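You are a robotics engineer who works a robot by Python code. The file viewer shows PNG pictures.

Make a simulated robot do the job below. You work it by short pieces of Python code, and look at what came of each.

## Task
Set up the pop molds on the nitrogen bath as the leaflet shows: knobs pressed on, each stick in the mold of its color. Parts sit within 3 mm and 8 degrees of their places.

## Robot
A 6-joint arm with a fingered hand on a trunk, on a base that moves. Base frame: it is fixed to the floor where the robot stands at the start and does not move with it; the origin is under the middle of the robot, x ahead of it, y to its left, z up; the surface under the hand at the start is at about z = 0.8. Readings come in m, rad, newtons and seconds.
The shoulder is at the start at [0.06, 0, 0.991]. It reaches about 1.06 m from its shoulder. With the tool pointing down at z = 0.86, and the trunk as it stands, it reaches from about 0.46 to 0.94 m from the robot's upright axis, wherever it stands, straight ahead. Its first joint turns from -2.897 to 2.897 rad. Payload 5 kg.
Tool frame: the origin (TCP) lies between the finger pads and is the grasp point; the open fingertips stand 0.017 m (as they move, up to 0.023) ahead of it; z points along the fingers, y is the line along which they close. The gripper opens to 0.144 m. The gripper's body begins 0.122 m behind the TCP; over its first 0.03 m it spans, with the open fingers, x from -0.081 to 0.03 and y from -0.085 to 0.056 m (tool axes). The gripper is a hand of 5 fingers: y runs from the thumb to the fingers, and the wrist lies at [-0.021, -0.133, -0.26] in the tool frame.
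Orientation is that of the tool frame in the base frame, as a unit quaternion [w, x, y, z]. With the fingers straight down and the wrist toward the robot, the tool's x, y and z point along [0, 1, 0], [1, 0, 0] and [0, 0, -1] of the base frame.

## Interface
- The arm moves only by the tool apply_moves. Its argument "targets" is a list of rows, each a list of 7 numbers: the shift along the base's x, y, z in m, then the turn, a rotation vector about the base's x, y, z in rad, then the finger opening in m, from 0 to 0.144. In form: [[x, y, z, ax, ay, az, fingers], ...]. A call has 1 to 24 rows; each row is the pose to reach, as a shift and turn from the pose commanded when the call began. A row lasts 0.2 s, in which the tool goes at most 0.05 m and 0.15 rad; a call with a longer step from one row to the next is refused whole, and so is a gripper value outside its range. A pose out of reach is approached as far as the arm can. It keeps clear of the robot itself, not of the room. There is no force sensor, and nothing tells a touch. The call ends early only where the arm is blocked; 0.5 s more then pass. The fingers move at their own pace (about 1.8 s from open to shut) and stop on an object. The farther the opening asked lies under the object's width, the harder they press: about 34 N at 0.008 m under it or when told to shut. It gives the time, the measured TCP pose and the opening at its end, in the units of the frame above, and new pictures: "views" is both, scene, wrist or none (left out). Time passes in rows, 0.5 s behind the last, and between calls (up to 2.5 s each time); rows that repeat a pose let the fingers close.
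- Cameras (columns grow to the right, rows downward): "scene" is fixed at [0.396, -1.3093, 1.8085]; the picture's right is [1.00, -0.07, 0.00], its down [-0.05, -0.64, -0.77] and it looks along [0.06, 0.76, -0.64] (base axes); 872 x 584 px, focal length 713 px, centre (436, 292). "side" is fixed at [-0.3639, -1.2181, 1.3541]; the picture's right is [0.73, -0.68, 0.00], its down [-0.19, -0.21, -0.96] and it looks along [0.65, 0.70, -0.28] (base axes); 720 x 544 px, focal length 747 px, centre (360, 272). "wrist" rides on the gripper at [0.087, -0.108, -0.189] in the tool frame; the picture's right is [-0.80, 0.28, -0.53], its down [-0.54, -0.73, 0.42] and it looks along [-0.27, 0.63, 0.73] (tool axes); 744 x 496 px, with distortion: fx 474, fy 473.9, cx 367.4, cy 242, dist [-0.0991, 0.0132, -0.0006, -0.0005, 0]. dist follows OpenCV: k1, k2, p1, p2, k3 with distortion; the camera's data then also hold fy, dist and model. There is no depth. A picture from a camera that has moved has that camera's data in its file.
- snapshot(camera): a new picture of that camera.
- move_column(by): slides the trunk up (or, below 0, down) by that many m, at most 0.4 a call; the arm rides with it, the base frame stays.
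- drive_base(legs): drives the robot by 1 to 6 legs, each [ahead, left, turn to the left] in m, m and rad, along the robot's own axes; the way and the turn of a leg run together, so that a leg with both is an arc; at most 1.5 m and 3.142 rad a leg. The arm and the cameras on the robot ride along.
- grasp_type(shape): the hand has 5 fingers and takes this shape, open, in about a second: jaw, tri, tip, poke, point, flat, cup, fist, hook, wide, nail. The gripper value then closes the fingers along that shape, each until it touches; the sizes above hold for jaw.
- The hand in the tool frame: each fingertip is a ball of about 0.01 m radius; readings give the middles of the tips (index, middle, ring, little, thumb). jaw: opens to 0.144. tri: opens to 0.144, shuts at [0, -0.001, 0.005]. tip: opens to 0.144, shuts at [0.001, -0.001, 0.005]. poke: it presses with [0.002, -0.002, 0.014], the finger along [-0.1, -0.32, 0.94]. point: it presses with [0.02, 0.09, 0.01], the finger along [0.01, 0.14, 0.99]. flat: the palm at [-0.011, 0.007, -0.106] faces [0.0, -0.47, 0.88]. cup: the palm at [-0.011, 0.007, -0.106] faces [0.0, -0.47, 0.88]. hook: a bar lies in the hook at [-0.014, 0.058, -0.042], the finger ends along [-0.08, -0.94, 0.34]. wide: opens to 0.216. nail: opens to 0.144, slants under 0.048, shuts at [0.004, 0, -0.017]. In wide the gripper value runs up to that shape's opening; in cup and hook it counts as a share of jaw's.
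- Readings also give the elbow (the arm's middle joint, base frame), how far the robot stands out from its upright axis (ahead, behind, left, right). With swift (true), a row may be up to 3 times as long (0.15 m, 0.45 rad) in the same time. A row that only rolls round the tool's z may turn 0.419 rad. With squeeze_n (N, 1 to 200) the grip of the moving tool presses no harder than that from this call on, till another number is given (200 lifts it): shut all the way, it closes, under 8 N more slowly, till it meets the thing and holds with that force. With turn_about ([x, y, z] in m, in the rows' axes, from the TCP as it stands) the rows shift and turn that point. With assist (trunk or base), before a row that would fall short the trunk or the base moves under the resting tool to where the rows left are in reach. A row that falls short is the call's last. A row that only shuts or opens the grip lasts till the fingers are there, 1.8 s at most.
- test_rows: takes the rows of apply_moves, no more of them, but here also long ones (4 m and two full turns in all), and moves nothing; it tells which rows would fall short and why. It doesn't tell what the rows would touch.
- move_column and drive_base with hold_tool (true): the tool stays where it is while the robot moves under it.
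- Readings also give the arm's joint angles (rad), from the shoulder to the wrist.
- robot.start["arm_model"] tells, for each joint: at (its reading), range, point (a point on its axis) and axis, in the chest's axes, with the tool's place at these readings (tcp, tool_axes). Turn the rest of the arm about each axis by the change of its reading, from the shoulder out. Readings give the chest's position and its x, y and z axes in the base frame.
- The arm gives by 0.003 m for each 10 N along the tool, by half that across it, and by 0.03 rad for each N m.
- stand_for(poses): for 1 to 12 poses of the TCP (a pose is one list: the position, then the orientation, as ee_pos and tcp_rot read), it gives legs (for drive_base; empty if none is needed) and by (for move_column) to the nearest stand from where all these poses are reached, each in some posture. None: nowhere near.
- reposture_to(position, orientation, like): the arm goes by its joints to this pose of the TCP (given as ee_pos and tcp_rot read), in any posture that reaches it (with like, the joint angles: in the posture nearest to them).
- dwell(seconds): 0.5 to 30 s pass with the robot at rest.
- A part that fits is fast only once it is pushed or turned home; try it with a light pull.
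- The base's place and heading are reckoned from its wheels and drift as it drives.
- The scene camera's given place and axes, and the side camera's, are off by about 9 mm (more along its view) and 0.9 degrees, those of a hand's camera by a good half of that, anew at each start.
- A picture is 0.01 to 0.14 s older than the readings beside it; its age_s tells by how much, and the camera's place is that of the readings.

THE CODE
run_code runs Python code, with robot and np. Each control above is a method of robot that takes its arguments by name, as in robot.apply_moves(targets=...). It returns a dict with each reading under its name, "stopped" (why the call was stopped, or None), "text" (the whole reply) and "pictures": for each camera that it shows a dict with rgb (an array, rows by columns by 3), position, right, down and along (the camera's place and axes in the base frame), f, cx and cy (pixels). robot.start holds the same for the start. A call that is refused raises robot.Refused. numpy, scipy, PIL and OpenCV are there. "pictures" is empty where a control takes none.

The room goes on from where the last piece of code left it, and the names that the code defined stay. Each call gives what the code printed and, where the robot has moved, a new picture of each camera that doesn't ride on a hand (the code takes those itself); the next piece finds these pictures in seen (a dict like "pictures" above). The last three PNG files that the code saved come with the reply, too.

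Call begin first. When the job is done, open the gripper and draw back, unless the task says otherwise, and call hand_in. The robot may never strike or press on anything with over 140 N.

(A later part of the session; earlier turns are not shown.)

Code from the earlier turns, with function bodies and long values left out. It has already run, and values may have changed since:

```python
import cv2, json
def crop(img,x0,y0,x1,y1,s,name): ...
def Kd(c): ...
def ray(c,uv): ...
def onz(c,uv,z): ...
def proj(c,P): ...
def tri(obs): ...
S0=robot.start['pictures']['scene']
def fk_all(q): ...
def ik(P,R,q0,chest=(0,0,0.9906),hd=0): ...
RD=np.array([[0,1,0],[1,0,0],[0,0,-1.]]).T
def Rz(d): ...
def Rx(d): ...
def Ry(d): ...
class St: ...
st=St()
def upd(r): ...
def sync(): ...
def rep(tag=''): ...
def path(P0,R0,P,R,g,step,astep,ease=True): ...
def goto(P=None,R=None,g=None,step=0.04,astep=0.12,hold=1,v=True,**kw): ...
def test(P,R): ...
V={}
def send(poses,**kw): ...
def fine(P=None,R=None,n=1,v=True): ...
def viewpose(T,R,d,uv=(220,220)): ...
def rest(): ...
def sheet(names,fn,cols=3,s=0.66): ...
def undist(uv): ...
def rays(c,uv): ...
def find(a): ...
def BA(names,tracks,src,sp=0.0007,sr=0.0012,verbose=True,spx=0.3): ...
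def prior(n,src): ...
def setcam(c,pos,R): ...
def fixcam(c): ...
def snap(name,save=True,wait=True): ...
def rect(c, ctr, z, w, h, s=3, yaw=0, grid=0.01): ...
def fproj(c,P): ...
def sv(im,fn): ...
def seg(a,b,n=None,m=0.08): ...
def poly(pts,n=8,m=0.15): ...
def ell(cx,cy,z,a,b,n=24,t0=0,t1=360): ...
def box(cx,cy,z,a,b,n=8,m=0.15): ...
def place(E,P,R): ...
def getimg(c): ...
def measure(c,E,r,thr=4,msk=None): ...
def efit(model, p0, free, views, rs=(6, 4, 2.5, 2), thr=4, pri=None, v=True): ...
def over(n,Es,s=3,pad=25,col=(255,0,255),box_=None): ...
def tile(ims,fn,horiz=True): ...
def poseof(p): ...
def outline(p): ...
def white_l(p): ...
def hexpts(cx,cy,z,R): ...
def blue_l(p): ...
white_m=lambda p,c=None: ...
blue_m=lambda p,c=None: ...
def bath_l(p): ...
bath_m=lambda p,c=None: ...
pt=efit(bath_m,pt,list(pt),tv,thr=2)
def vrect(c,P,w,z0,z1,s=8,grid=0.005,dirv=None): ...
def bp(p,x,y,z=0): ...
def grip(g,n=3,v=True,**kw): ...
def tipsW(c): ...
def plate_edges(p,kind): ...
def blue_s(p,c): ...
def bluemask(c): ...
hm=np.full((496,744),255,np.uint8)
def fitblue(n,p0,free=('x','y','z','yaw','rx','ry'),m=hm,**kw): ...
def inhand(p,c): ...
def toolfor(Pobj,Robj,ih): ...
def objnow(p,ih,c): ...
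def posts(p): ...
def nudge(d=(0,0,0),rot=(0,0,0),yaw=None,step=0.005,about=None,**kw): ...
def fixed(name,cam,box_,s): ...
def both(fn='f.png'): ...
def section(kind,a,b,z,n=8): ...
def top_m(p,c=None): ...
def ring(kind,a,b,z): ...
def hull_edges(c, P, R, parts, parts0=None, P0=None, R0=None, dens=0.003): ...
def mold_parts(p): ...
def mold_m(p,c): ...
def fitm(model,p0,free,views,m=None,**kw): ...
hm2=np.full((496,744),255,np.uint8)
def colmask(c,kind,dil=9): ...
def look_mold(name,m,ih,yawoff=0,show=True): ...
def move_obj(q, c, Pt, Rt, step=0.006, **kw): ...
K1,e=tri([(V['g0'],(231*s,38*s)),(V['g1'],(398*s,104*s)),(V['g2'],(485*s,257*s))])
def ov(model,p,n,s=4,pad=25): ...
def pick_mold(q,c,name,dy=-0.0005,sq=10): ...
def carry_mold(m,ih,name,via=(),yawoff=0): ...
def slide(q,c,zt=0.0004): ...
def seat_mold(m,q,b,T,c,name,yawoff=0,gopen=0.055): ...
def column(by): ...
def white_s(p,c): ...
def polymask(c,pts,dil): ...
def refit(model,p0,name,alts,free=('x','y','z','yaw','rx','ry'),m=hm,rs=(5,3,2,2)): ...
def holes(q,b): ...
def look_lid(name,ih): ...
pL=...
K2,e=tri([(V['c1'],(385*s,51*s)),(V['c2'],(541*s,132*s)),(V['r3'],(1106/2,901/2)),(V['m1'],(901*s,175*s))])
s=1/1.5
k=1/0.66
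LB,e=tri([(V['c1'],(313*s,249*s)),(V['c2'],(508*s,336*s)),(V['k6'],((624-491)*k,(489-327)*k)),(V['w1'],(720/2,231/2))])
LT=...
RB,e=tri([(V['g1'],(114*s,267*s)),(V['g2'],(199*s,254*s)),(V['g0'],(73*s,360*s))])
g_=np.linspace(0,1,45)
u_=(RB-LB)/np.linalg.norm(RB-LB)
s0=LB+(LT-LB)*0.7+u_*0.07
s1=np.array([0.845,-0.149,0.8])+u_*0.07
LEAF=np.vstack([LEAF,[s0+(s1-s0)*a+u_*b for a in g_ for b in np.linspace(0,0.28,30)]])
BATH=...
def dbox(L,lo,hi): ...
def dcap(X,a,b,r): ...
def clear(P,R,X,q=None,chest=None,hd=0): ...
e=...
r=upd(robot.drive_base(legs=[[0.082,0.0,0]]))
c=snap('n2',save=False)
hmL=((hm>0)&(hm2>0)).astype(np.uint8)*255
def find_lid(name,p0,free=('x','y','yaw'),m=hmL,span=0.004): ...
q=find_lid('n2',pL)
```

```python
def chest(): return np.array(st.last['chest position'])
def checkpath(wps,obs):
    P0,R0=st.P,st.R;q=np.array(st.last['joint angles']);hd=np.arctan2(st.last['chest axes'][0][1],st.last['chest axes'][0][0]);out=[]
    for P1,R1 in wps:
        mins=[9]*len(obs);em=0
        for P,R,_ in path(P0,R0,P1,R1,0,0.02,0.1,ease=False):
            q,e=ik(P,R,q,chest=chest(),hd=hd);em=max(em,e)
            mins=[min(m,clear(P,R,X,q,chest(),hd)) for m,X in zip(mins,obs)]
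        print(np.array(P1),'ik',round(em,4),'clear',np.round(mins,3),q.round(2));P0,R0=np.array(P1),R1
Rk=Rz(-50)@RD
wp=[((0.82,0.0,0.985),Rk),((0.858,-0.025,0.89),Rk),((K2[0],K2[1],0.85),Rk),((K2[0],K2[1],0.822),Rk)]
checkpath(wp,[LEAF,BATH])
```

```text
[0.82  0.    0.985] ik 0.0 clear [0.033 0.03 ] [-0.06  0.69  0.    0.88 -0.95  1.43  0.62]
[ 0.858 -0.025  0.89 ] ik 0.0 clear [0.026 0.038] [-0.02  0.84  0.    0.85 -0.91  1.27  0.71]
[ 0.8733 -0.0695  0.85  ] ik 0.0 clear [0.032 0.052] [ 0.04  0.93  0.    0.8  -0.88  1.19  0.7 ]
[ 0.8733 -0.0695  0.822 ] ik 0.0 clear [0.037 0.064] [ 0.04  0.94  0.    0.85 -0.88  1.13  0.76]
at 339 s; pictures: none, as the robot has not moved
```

```python
goto(*wp[0],step=0.03);goto(*wp[1],step=0.02);c=snap('n3',save=False);goto(*wp[2],step=0.012);c=snap('n4',save=False)
def knob_parts(p):
    k='red';a=p['a'];b=p['b']
    return [np.vstack([ring(k,a-0.0012,a-0.0012,0),ring(k,a,a,-0.0012),ring(k,a,a,-p['h']+0.0005)]),np.vstack([ring(k,b,b,-p['h']),ring(k,b,b,-p['H']+0.0004)])]
def knob_m(p,c):
    p0=c['p_vis'];return hull_edges(c,*poseof(p),knob_parts(p),knob_parts(p0),*poseof(p0),dens=0.0015)
kn=dict(x=K2[0],y=K2[1],z=0.8225,yaw=0,rx=0,ry=0,a=0.0125,b=0.0105,h=0.008,H=0.022)
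k2=fitm(knob_m,kn,['x','y','z','a','b','H'],['n3','n4','c1','c2','r3'],hmL)
q=fitm(knob_m,k2,['x','y'],['n4'],hmL)
tile([ov(knob_m,k2,'n3',6,40),ov(knob_m,q,'n4',6,50)],'a.png')
```

```text
t 341.8 P [ 0.8197 -0.0013  0.9852] dP mm [-0.3 -1.3  0.2] dR deg [-0.11 -0.04  0.13] w 0.0461 q [-0.06  0.68  0.    0.89 -0.95  1.43  0.62] stop None
 t 344.3 P [ 0.8587 -0.0259  0.8892] dP mm [ 0.7 -0.9 -0.8] dR deg [-0.15  0.07  0.13] w 0.0461 q [-0.02  0.83  0.    0.86 -0.92  1.26  0.72] stop None
 t 346.8 P [ 0.8745 -0.0685  0.85  ] dP mm [1.2 1.  0. ] dR deg [-0.15  0.07  0.13] w 0.0461 q [ 0.04  0.92  0.    0.8  -0.88  1.19  0.7 ] stop None
{'x': 0.8749, 'y': -0.0697, 'z': 0.8215, 'a': 0.0129, 'b': 0.0111, 'H': 0.0227} n 300 med 0.52
{'x': 0.8757, 'y': -0.068} n 48 med 0.19
at 347 s; pictures: scene, side, a.png
```

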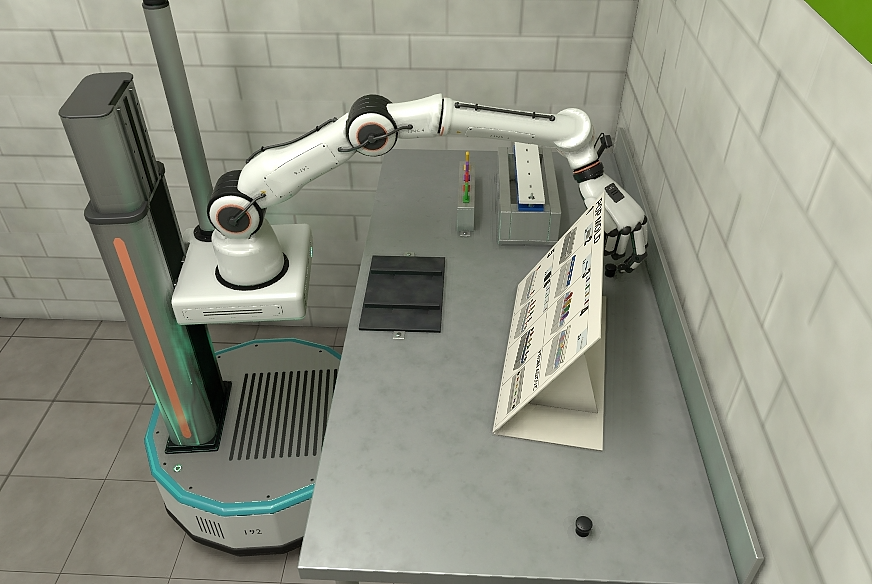

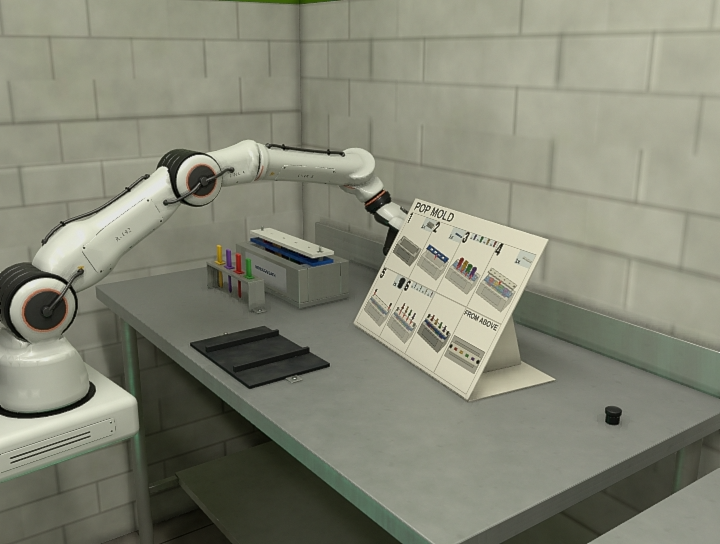

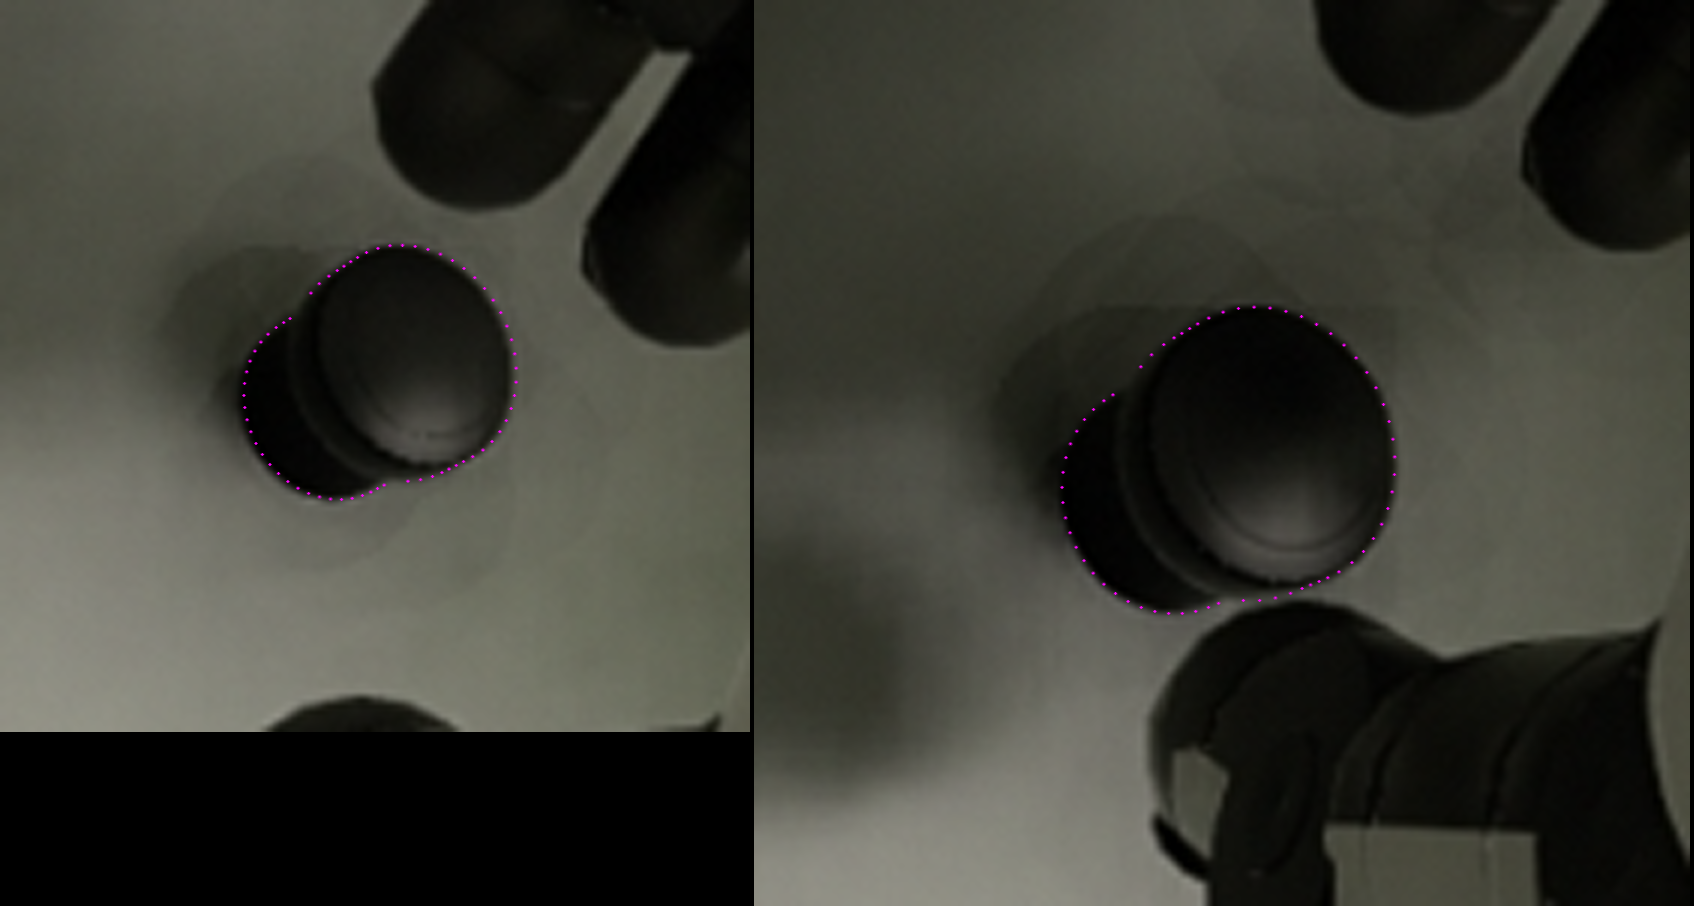

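```python
k2=fitm(knob_m,dict(q,z=0.8228),['x','y','a','b','H','h'],['n4'],hmL,pri={'H':0.002,'h':0.001});q=k2
d=np.array([q['x'],q['y'],0.8232])+st.R@[0,-0.0005,0]-c['mP'];print(d)
goto(st.P+d,g=0.04,step=0.006);c=snap('n5',save=False)
q5=fitm(knob_m,q,['x','y'],['n5'],hmL);print(inhand(q5,c)[0])
sv(ov(knob_m,q5,'n5',6,50),'a.png')
```

```text
{'x': 0.8757, 'y': -0.0672, 'a': 0.0128, 'b': 0.0109, 'H': 0.0233, 'h': 0.0078} n 50 med 0.1
[ 0.0008  0.0024 -0.0269]
 t 349.1 P [ 0.8747 -0.0672  0.8214] dP mm [ 0.6 -0.1 -1.7] dR deg [-0.15  0.07  0.13] w 0.0397 q [ 0.04  0.93  0.    0.85 -0.88  1.13  0.76] stop None
{'x': 0.8757, 'y': -0.0667} n 52 med 0.2
[ 0.0015 -0.0003 -0.0011]
at 350 s; pictures: scene, side, a.png
```

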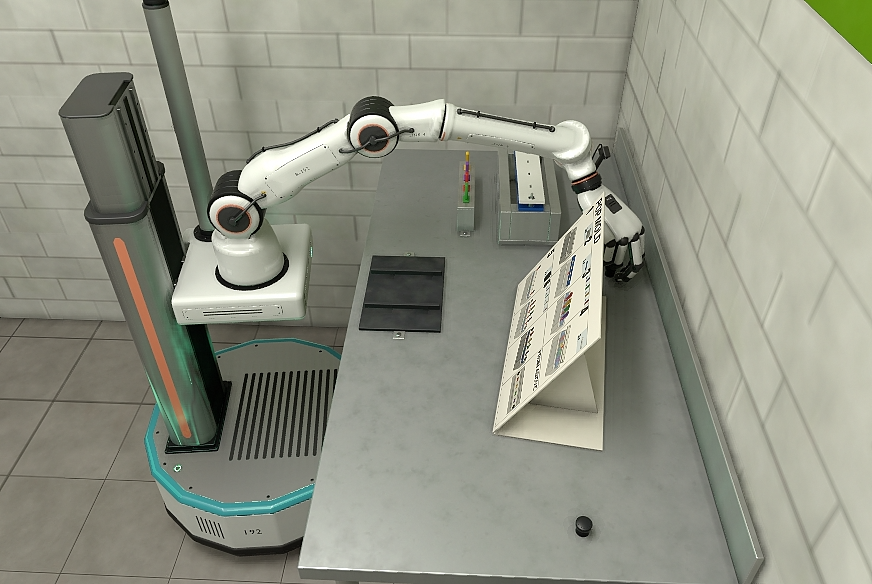

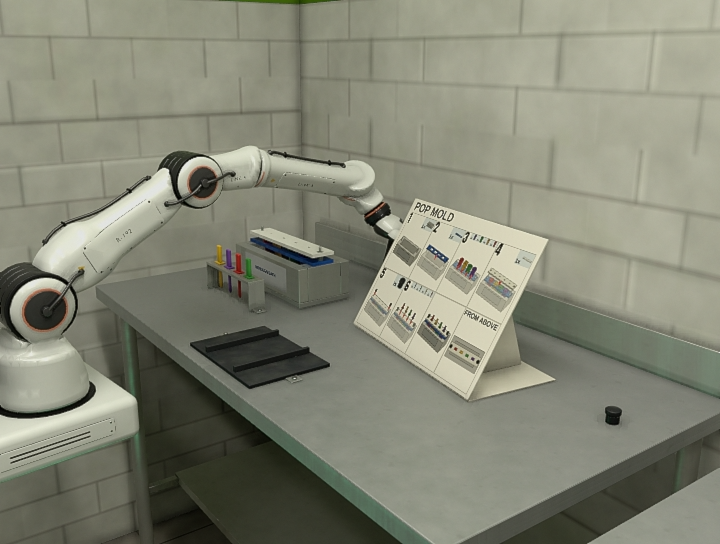

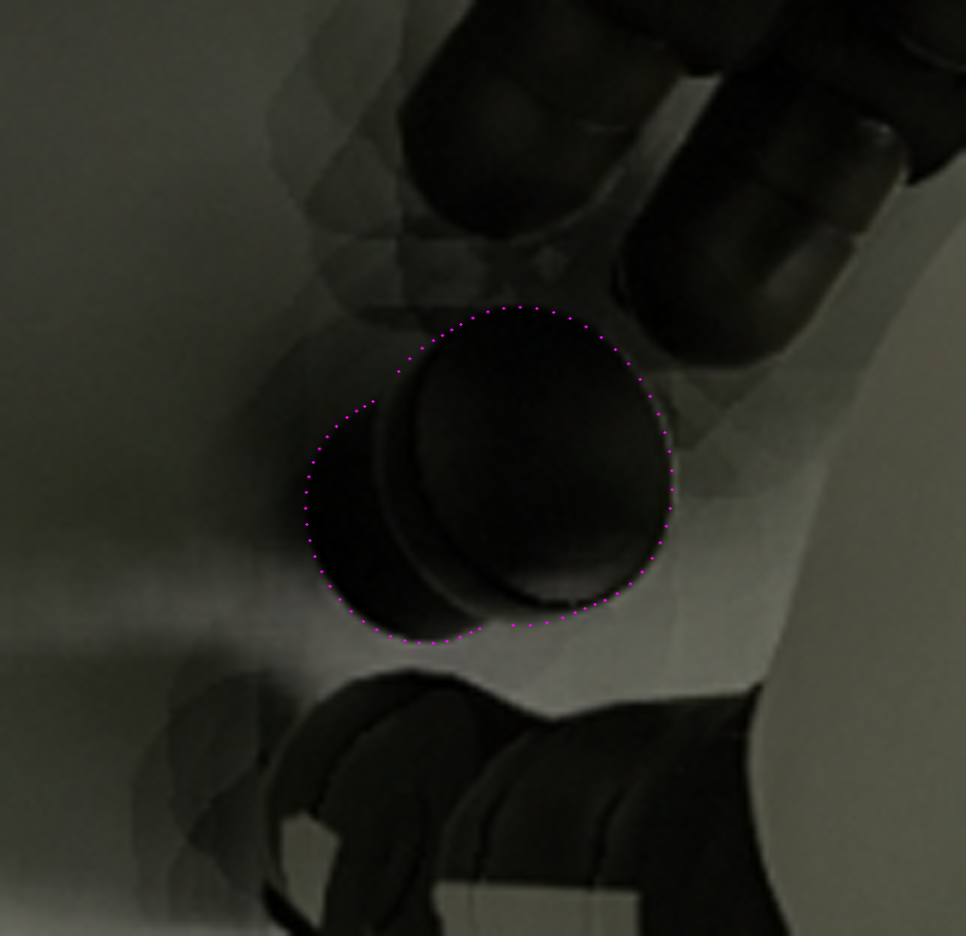

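```python
goto(st.P+st.R@[0.0012,-0.0005,-0.0008],v=False);c=snap('n6',save=False)
q5=fitm(knob_m,q,['x','y'],['n6'],hmL);ih0=inhand(q5,c);print(ih0[0])
grip(0.0,n=4,squeeze_n=12)
goto(st.P+[0,0,0.015],step=0.005);c=snap('n7',save=False)
def bright(im,g=0.6): return (255*(im/255.)**g).astype(np.uint8)
q7=objnow(q5,ih0,c)
sv(bright(ov(knob_m,q7,'n7',6,50)),'a.png');print(st.last['gripper_width'],st.last['fingertips'])
```

```text
{'x': 0.8754, 'y': -0.0682} n 52 med 0.26
[-0.0005  0.0005  0.0007]
grip 0.0 -> 0.017 [[0.0122, 0.0166, 0.0063], [-0.0125, 0.0198, 0.0064], [-0.0348, -0.0089, -0.0879], [-0.0506, -0.0089, -0.0961], [0.0006, -0.0208, 0.004]]
 t 354.0 P [ 0.8735 -0.0665  0.8365] dP mm [-1.2 -0.6 -2.4] dR deg [-0.15  0.07  0.13] w 0.0163 q [ 0.04  0.93  0.    0.83 -0.88  1.17  0.73] stop None
0.0163 [[0.0122, 0.0167, 0.0046], [-0.0116, 0.0183, 0.0065], [-0.0352, -0.0056, -0.0925], [-0.0533, -0.0064, -0.1001], [0.0006, -0.0208, 0.004]]
at 355 s; pictures: scene, side, a.png
```

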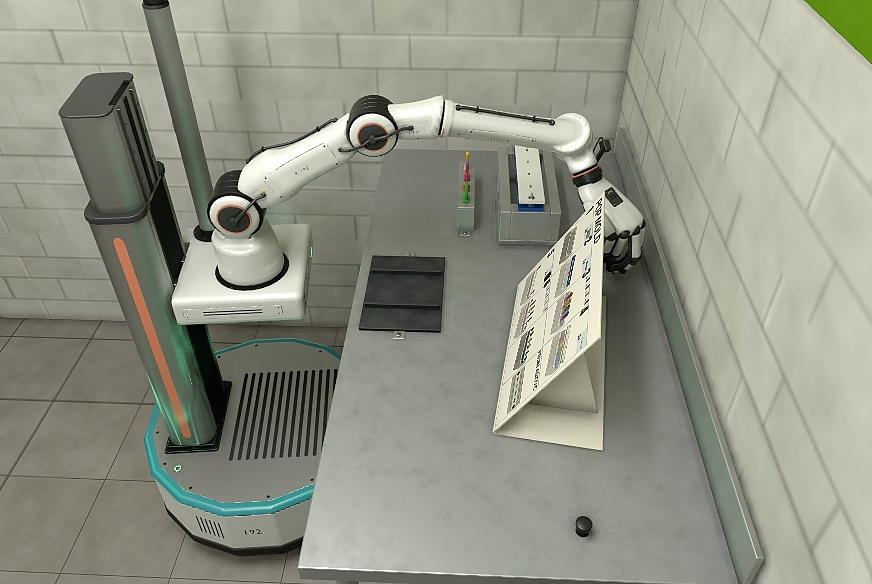

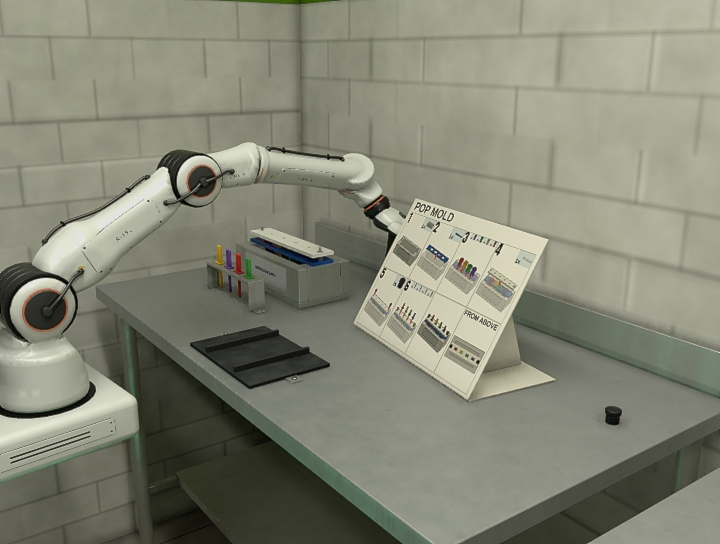

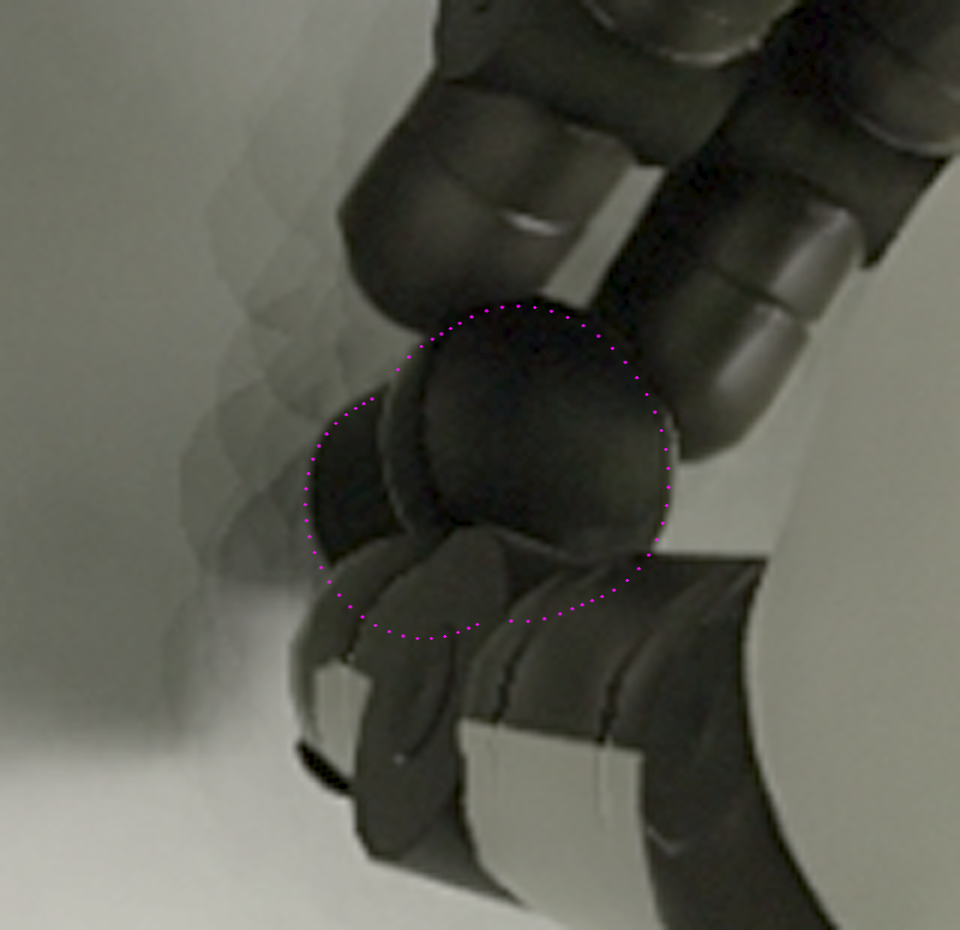

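```python
goto(*wp[2],step=0.012,v=False);goto(*wp[1],step=0.015,v=False);goto((0.82,0.0,0.995),Rk,step=0.02,v=False)
pF=bp(pL,0,0.1365)
Rf=Rz(-7)@RD
goto((0.76,0.15,1.0),Rz(-20)@RD,step=0.03,v=False)
goto((pF[0],pF[1],1.0),Rf,step=0.03,v=False)
goto((pF[0],pF[1],0.982),step=0.008);c=snap('n8',save=False)
hm3=np.full((496,744),255,np.uint8)
def setmask3():
    # knob in the three-finger grip: only the free arcs
    m=np.zeros((496,744),np.uint8);return m
q8=objnow(q5,ih0,c);c['p_vis']=q8
uv=fproj(c,knob_m(q8,c)[:,:3]);print(uv.min(0),uv.max(0))
sv(bright(cv2.resize(c['rgb'][270:430,250:430],None,fx=7,fy=7,interpolation=cv2.INTER_CUBIC),0.7),'a.png')
sv(cv2.resize(c['rgb'],None,fx=2,fy=2,interpolation=cv2.INTER_CUBIC),'b.png')
tile([fixed('sc','scene',(500,100,560,165),11),fixed('sd','side',(232,185,297,250),11)],'f.png')
```

```text
t 366.2 P [0.7434 0.3439 0.98  ] dP mm [ 0.3 -0.3 -2. ] dR deg [ 0.16 -0.01 -0.06] w 0.0161 q [-0.48  0.52  0.    1.14 -0.74  1.13  0.45] stop None
[320.3874 318.533 ] [380.9185 373.9185]
at 367 s; pictures: scene, side, a.png, b.png, f.png
```

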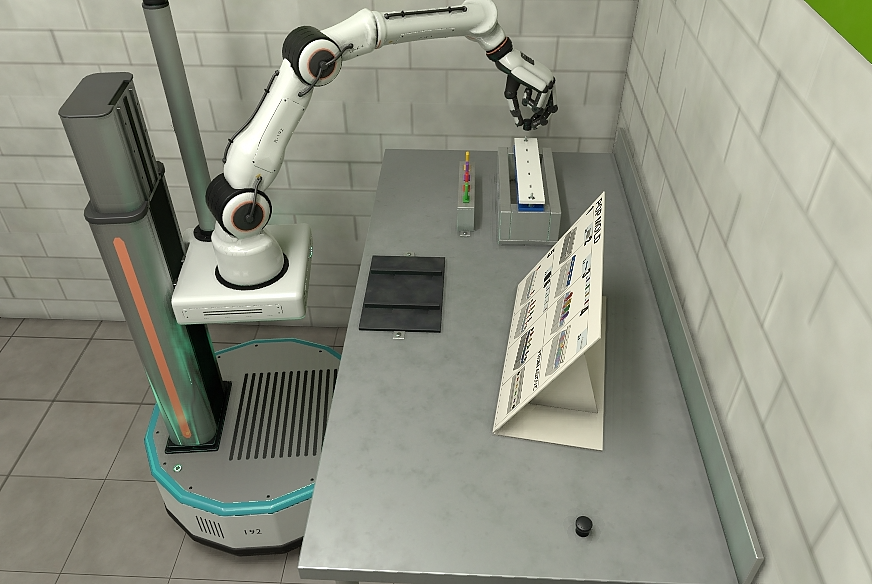

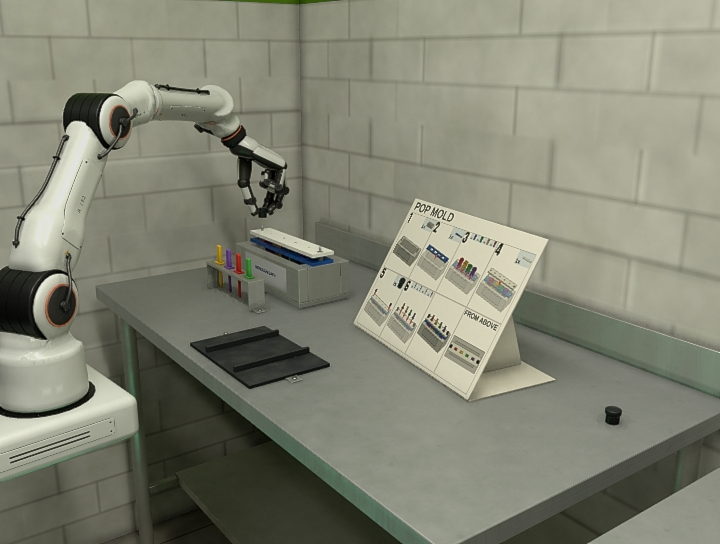

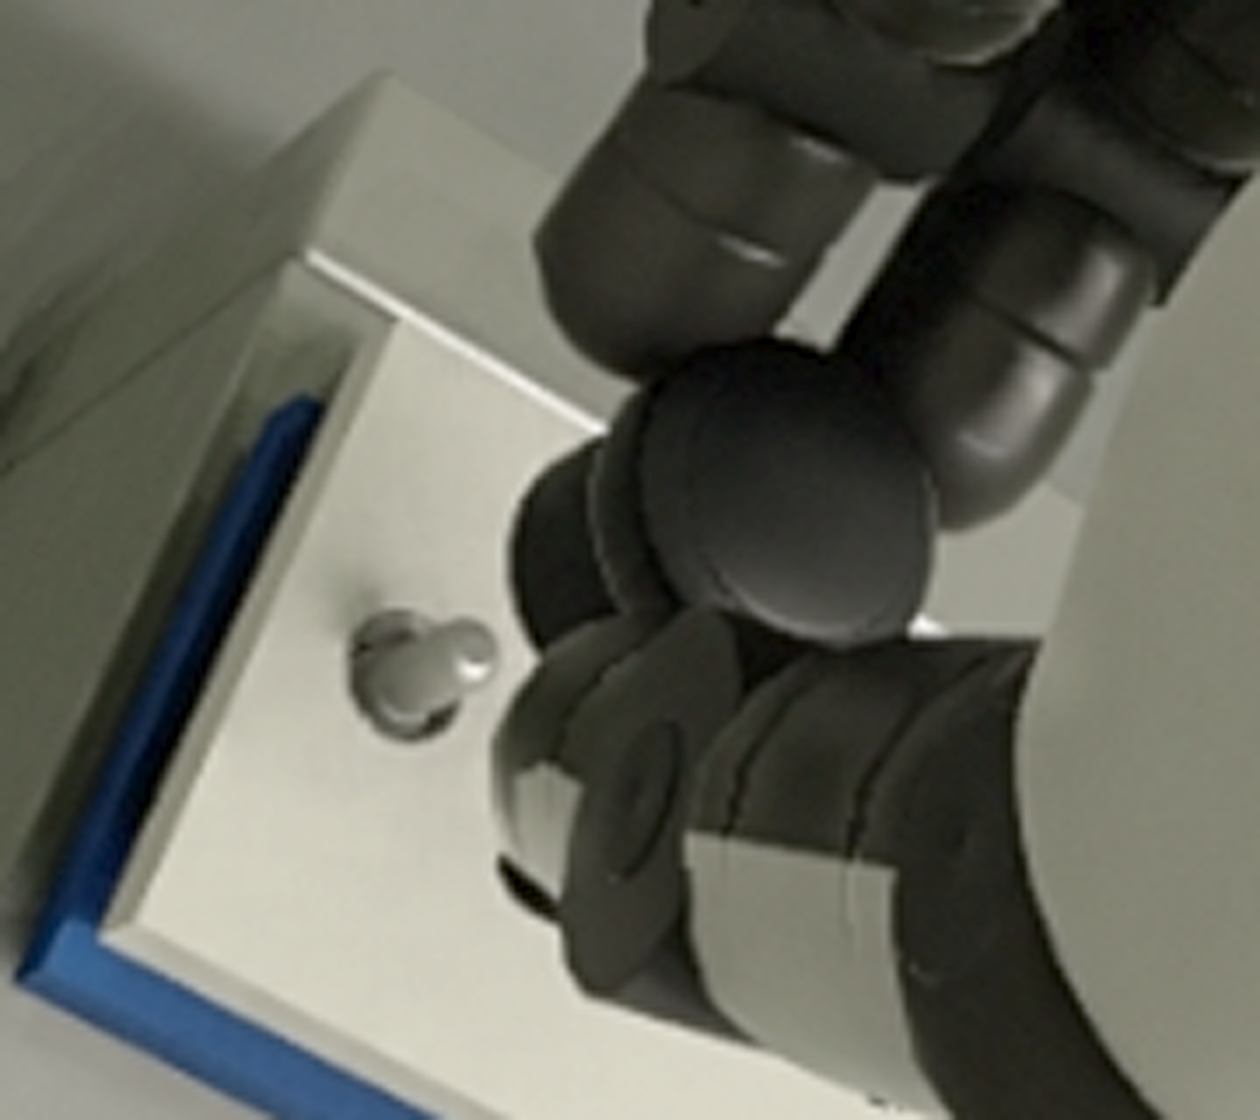

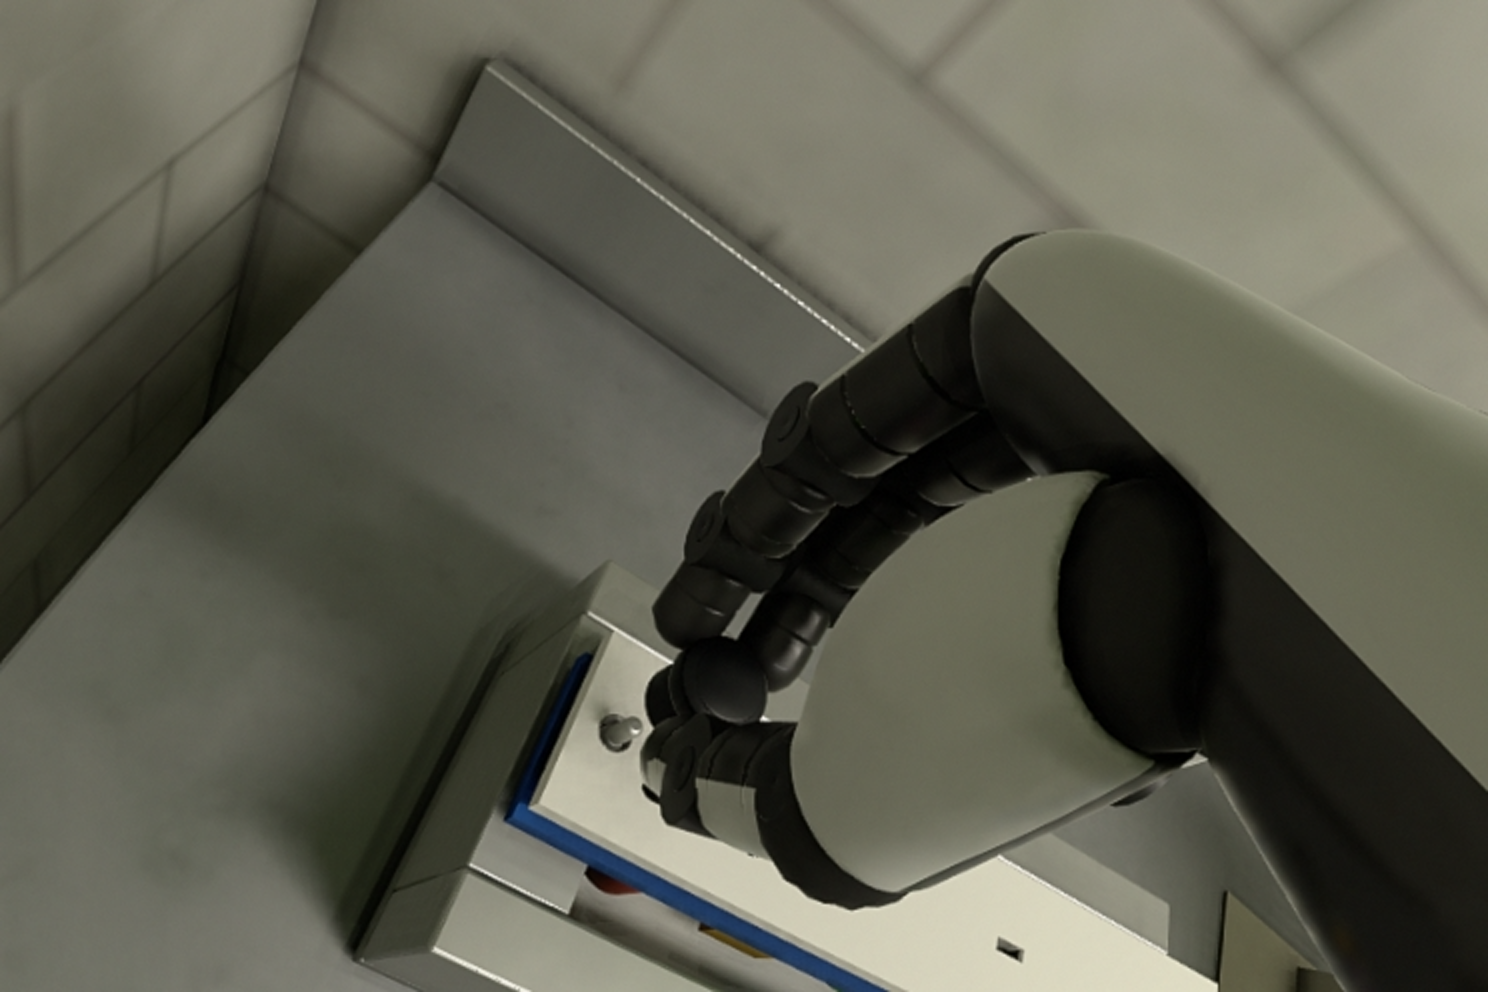

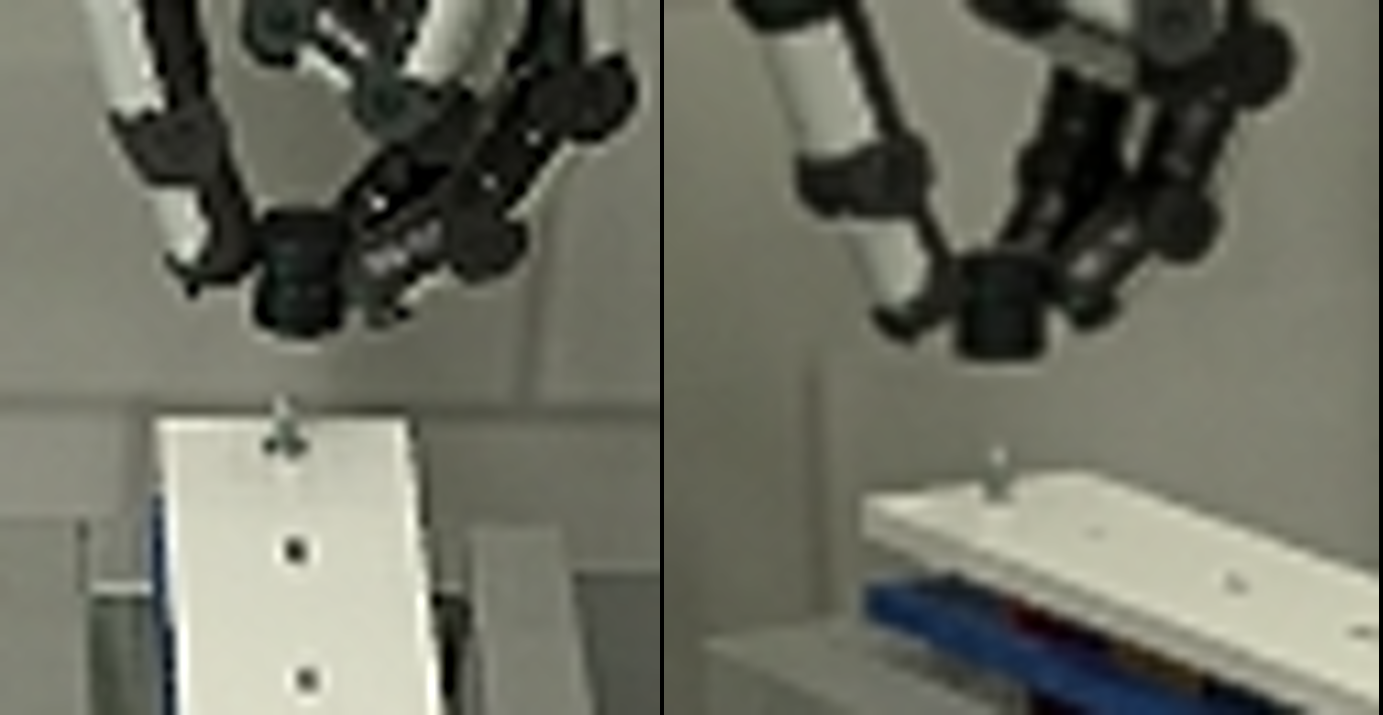

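```python
hm3=np.full((496,744),255,np.uint8)
cv2.fillPoly(hm3,[(np.array([(630,680),(640,600),(760,370),(1020,215),(1150,220),(1488,380),(1488,992),(1320,992),(1190,800),(1110,830),(860,925),(750,875),(650,830),(630,770),(645,735)])/2).astype(np.int32)],0)
km=np.zeros((496,744),np.uint8)
for x0,y0,x1,y1 in [(316,330,335,360),(333,325,341,333),(361,314,368,323),(378,346,390,359)]: km[y0:y1,x0:x1]=255
def pin_parts(p): return [np.vstack([ring('red',p['r'],p['r'],0.003),ring('red',p['r'],p['r'],p['h']-0.0012),ring('red',p['r']-0.0012,p['r']-0.0012,p['h'])])]
def pin_m(p,c):
    p0=c['p_vis'];E=hull_edges(c,*poseof(p),pin_parts(p),pin_parts(p0),*poseof(p0),dens=0.0008)
    E0=hull_edges(c,*poseof(p0),pin_parts(p0),pin_parts(p0),*poseof(p0),dens=0.0008)
    return E[E0[:,2]>p0['z']+0.0065]
c=V['n8']
L=find_lid('n8',pL,('x','y','z','yaw'),hm3,0.002)
pin=dict(x=bp(L,0,0.1365)[0],y=bp(L,0,0.1365)[1],z=L['z'],yaw=0,r=0.003,h=0.0125)
pin=fitm(pin_m,pin,['x','y','r'],['n8'],hm3,rs=(3,2,1.5),thr=2)
print('pin in lid',Rz(L['yaw']).T@(poseof(pin)[0]-poseof(L)[0]))
a1=ov(pin_m,pin,'n8',12,15)
k8=fitm(knob_m,objnow(q5,ih0,c),['x','y'],['n8'],km,rs=(3,2,1.5),thr=2);print(inhand(k8,c)[0])
k8b=fitm(knob_m,k8,['x','y','rx','ry'],['n8'],km,rs=(2,1.5),thr=2)
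print('knob-pin',(bp(k8,0,0,-0.0225)-poseof(pin)[0])*1000,(bp(k8b,0,0,-0.0225)-poseof(pin)[0])*1000)
tile([a1,bright(ov(knob_m,k8,'n8',9,15),0.7)],'a.png')
# pins against the lid from the earlier views
for s_ in (1,-1):
  for n in ['l0','l1','l2','n1','n2']:
    Ln=fitm(white_s,pL,['x','y','yaw'],[n],hmL,v=False);T=bp(Ln,0,s_*0.1365)
    uv=fproj(V[n],T)[0]
    if 15<uv[0]<730 and 15<uv[1]<480 and hmL[int(uv[1]),int(uv[0])]:
        pp=fitm(pin_m,dict(pin,x=T[0],y=T[1],z=Ln['z'],r=0.003),['x','y'],[n],hmL,rs=(2,1.5),thr=2,v=False);print(s_,n,(Rz(Ln['yaw']).T@(poseof(pp)[0]-poseof(Ln)[0])*1000).round(1))
```

```text
score 61 {'x': 0.7275, 'y': 0.2106, 'z': 0.9238, 'yaw': -6.8061}
{'x': 0.7436, 'y': 0.346, 'r': 0.0026} n 30 med 0.18
pin in lid [-0.0001  0.1364  0.    ]
{'x': 0.7453, 'y': 0.3427} n 23 med 0.24
[-0.0012  0.0017  0.0007]
{'x': 0.7457, 'y': 0.3422, 'rx': 3.1948, 'ry': -0.1222} n 24 med 0.07
knob-pin [ 1.6646 -3.1714 32.8552] [ 1.2977 -2.863  32.89  ]
1 l0 [ -0.5 136.1   0. ]
1 l1 [ -0.5 136.4   0. ]
1 l2 [ -0.3 136.5   0. ]
-1 l2 [  -4.8 -136.1    0. ]
-1 n1 [  -0.6 -136.7    0. ]
-1 n2 [  -0.8 -136.4    0. ]
at 367 s; pictures: a.png
```

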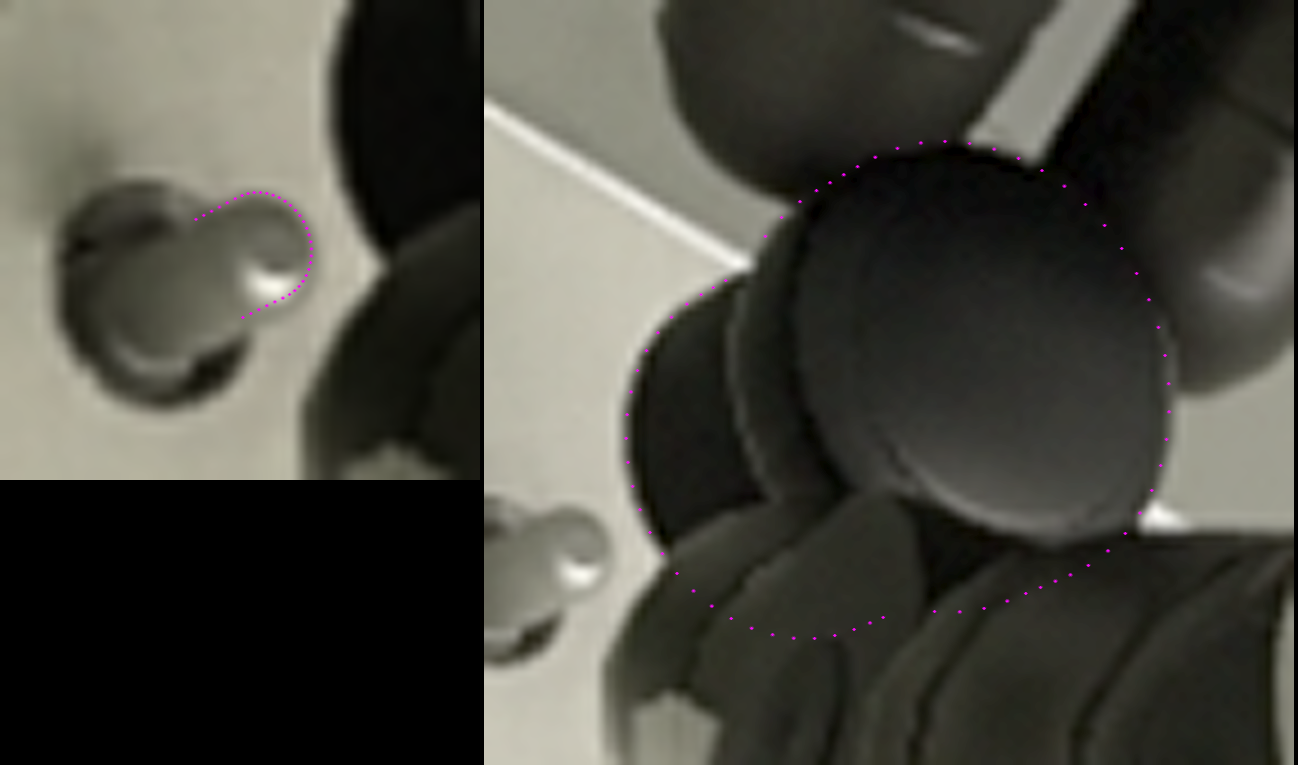

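```python
PIN={1:(-0.0003,0.1364),-1:(-0.0006,-0.1366)}
def look_knob(name,ih,end,Lp,show=True):
    c=snap(name,save=False)
    L=fitm(white_s,Lp,['x','y','z','yaw'],[name],hm3,rs=(5,3,2,2),pri={'z':0.002},v=False)
    k=fitm(knob_m,objnow(q5,ih,c),['x','y','rx','ry'],[name],km,rs=(3,2,1.5),thr=2,v=False)
    T=bp(L,*PIN[end]);d=bp(k,0,0,-0.0225)-T
    print('lid',np.round([L['x'],L['y'],L['z'],L['yaw']],4),'foot-pin mm',(d*1000).round(1),'tilt',round(k['rx'],1),round(k['ry'],1),'inhand',inhand(k,c)[0],'w',st.last['gripper_width'])
    if show:
        c['p_vis']=k;E=knob_m(k,c);c['p_vis']=L
        sv(bright(over(name,np.vstack([E,white_s(L,c)]),6,box_=(250,270,430,430)),0.7),'a.png')
    return k,L,T,d,c
ihk=inhand(k8b,c)
foot=bp(k8b,0,0,-0.0225)
nudge((-0.0013,0.0029,-0.016),(-2.0,0,0),yaw=0,about=foot-c['mP']+st.P,step=0.004)
k,L,T,d,c=look_knob('n9',ihk,1,L)
tile([fixed('sc','scene',(500,100,560,165),11),fixed('sd','side',(232,185,297,250),11)],'f.png')
```

```text
t 368.6 P [0.7418 0.3459 0.9662] dP mm [-0.  -2.   0.2] dR deg [-0.2  -0.11 -0.05] w 0.0161 q [-0.5   0.54  0.    1.15 -0.78  1.13  0.48] stop None
lid [ 0.726   0.2112  0.9237 -6.9478] foot-pin mm [ 0.9 -1.3 18.7] tilt 2.0 1.8 inhand [-0.0016  0.0023  0.0007] w 0.0161
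at 369 s; pictures: scene, side, a.png, f.png
```

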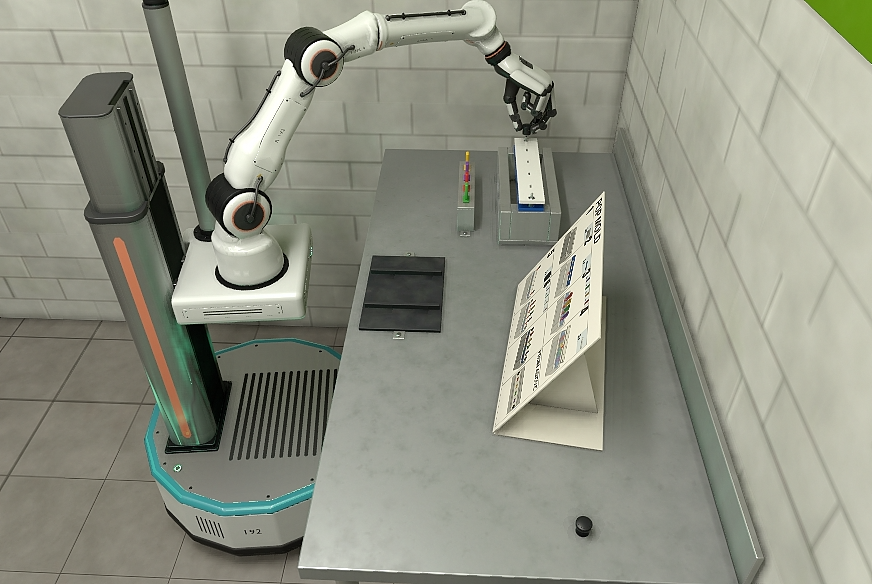

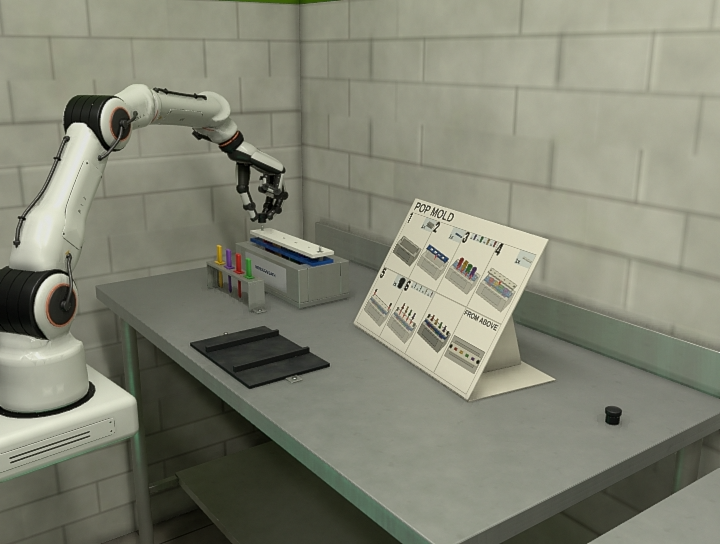

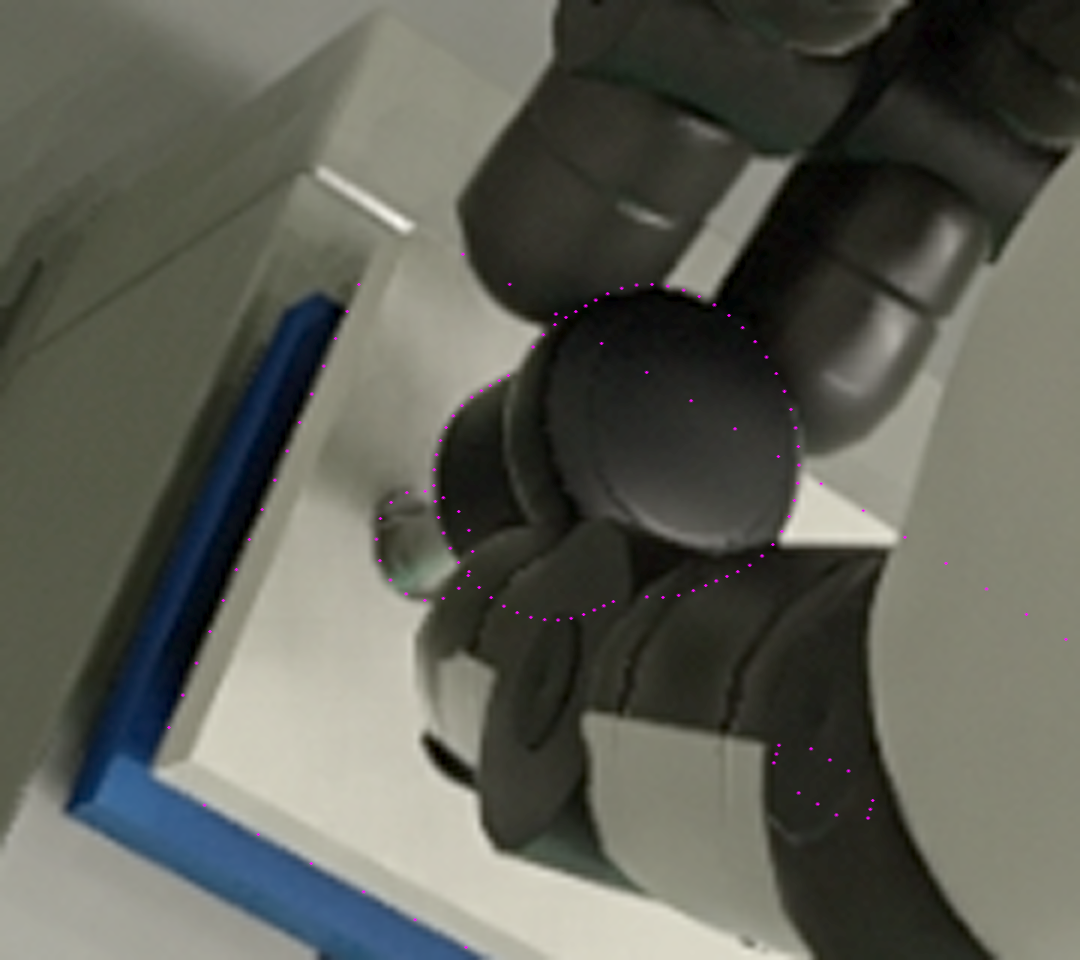

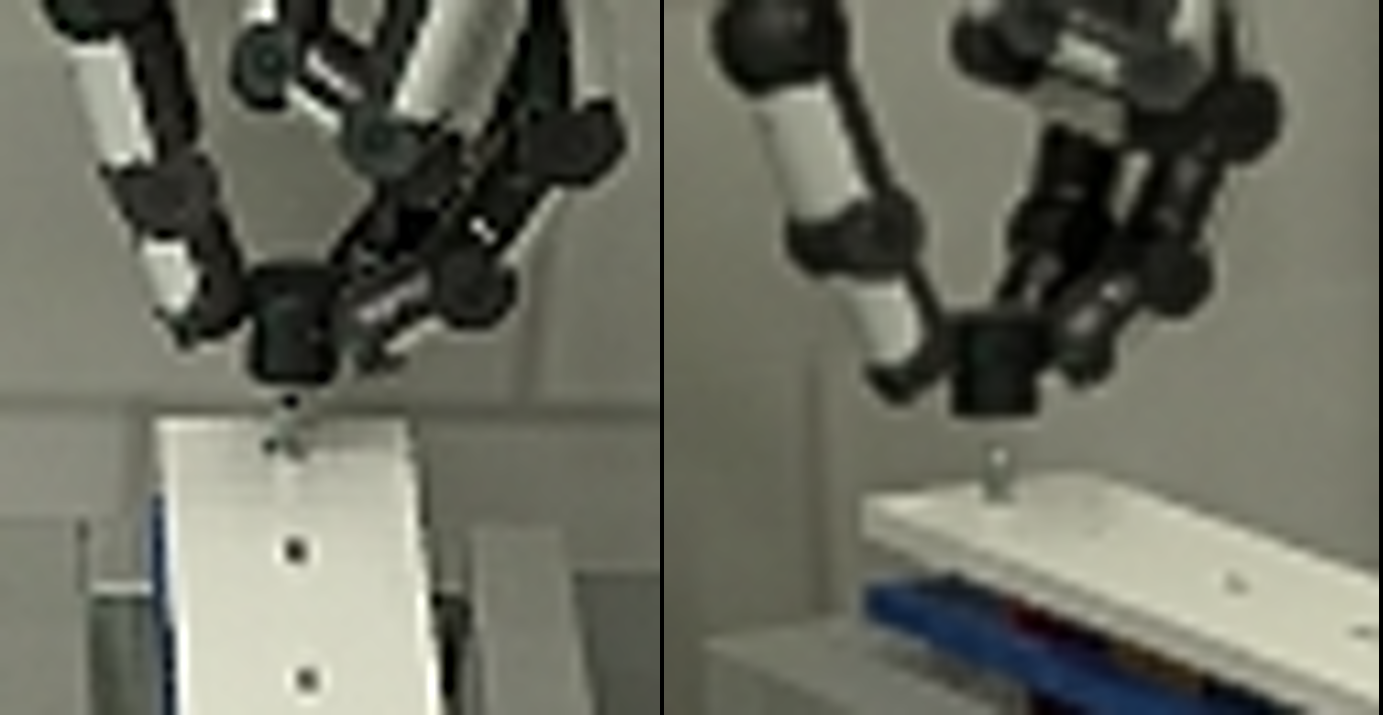

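```python
k=slide(k,c,-0.0006);ihk=inhand(k,c);print(ihk[0],(bp(k,0,0,-0.0225)-T)*1000)
nudge((-0.0001,0.0007,-0.006),yaw=0,step=0.003)
k,L,T,d,c=look_knob('n10',ihk,1,L,show=False)
dd=np.clip(-d[:2],-0.001,0.001)
nudge((dd[0],dd[1],0),yaw=0,v=False)
nudge((0,0,-0.006),yaw=0,step=0.0015)
k,L,T,d,c=look_knob('n11',ihk,1,L)
tile([fixed('sc','scene',(500,100,560,165),11),fixed('sd','side',(232,185,297,250),11)],'f.png')
```

```text
[-0.001   0.0015 -0.0006] [ 0.1891 -0.5151 19.9961]
 t 370.2 P [0.742  0.3494 0.9608] dP mm [0.3 0.8 0.8] dR deg [-0.27 -0.03 -0.22] w 0.0161 q [-0.5   0.54  0.    1.16 -0.79  1.12  0.49] stop None
lid [ 0.7263  0.2117  0.9242 -7.0002] foot-pin mm [-0.7  1.1 13.6] tilt 1.2 1.7 inhand [-0.0009  0.0013 -0.0006] w 0.0161
 t 373.3 P [0.7422 0.3481 0.9546] dP mm [-0.2  0.5  0.6] dR deg [-0.27 -0.03 -0.22] w 0.0162 q [-0.5   0.55  0.    1.17 -0.79  1.11  0.5 ] stop None
lid [ 0.726  0.211  0.924 -6.954] foot-pin mm [-0.3 -0.1  8. ] tilt 1.3 4.0 inhand [-0.001   0.0015 -0.0006] w 0.016
at 374 s; pictures: scene, side, a.png, f.png
```

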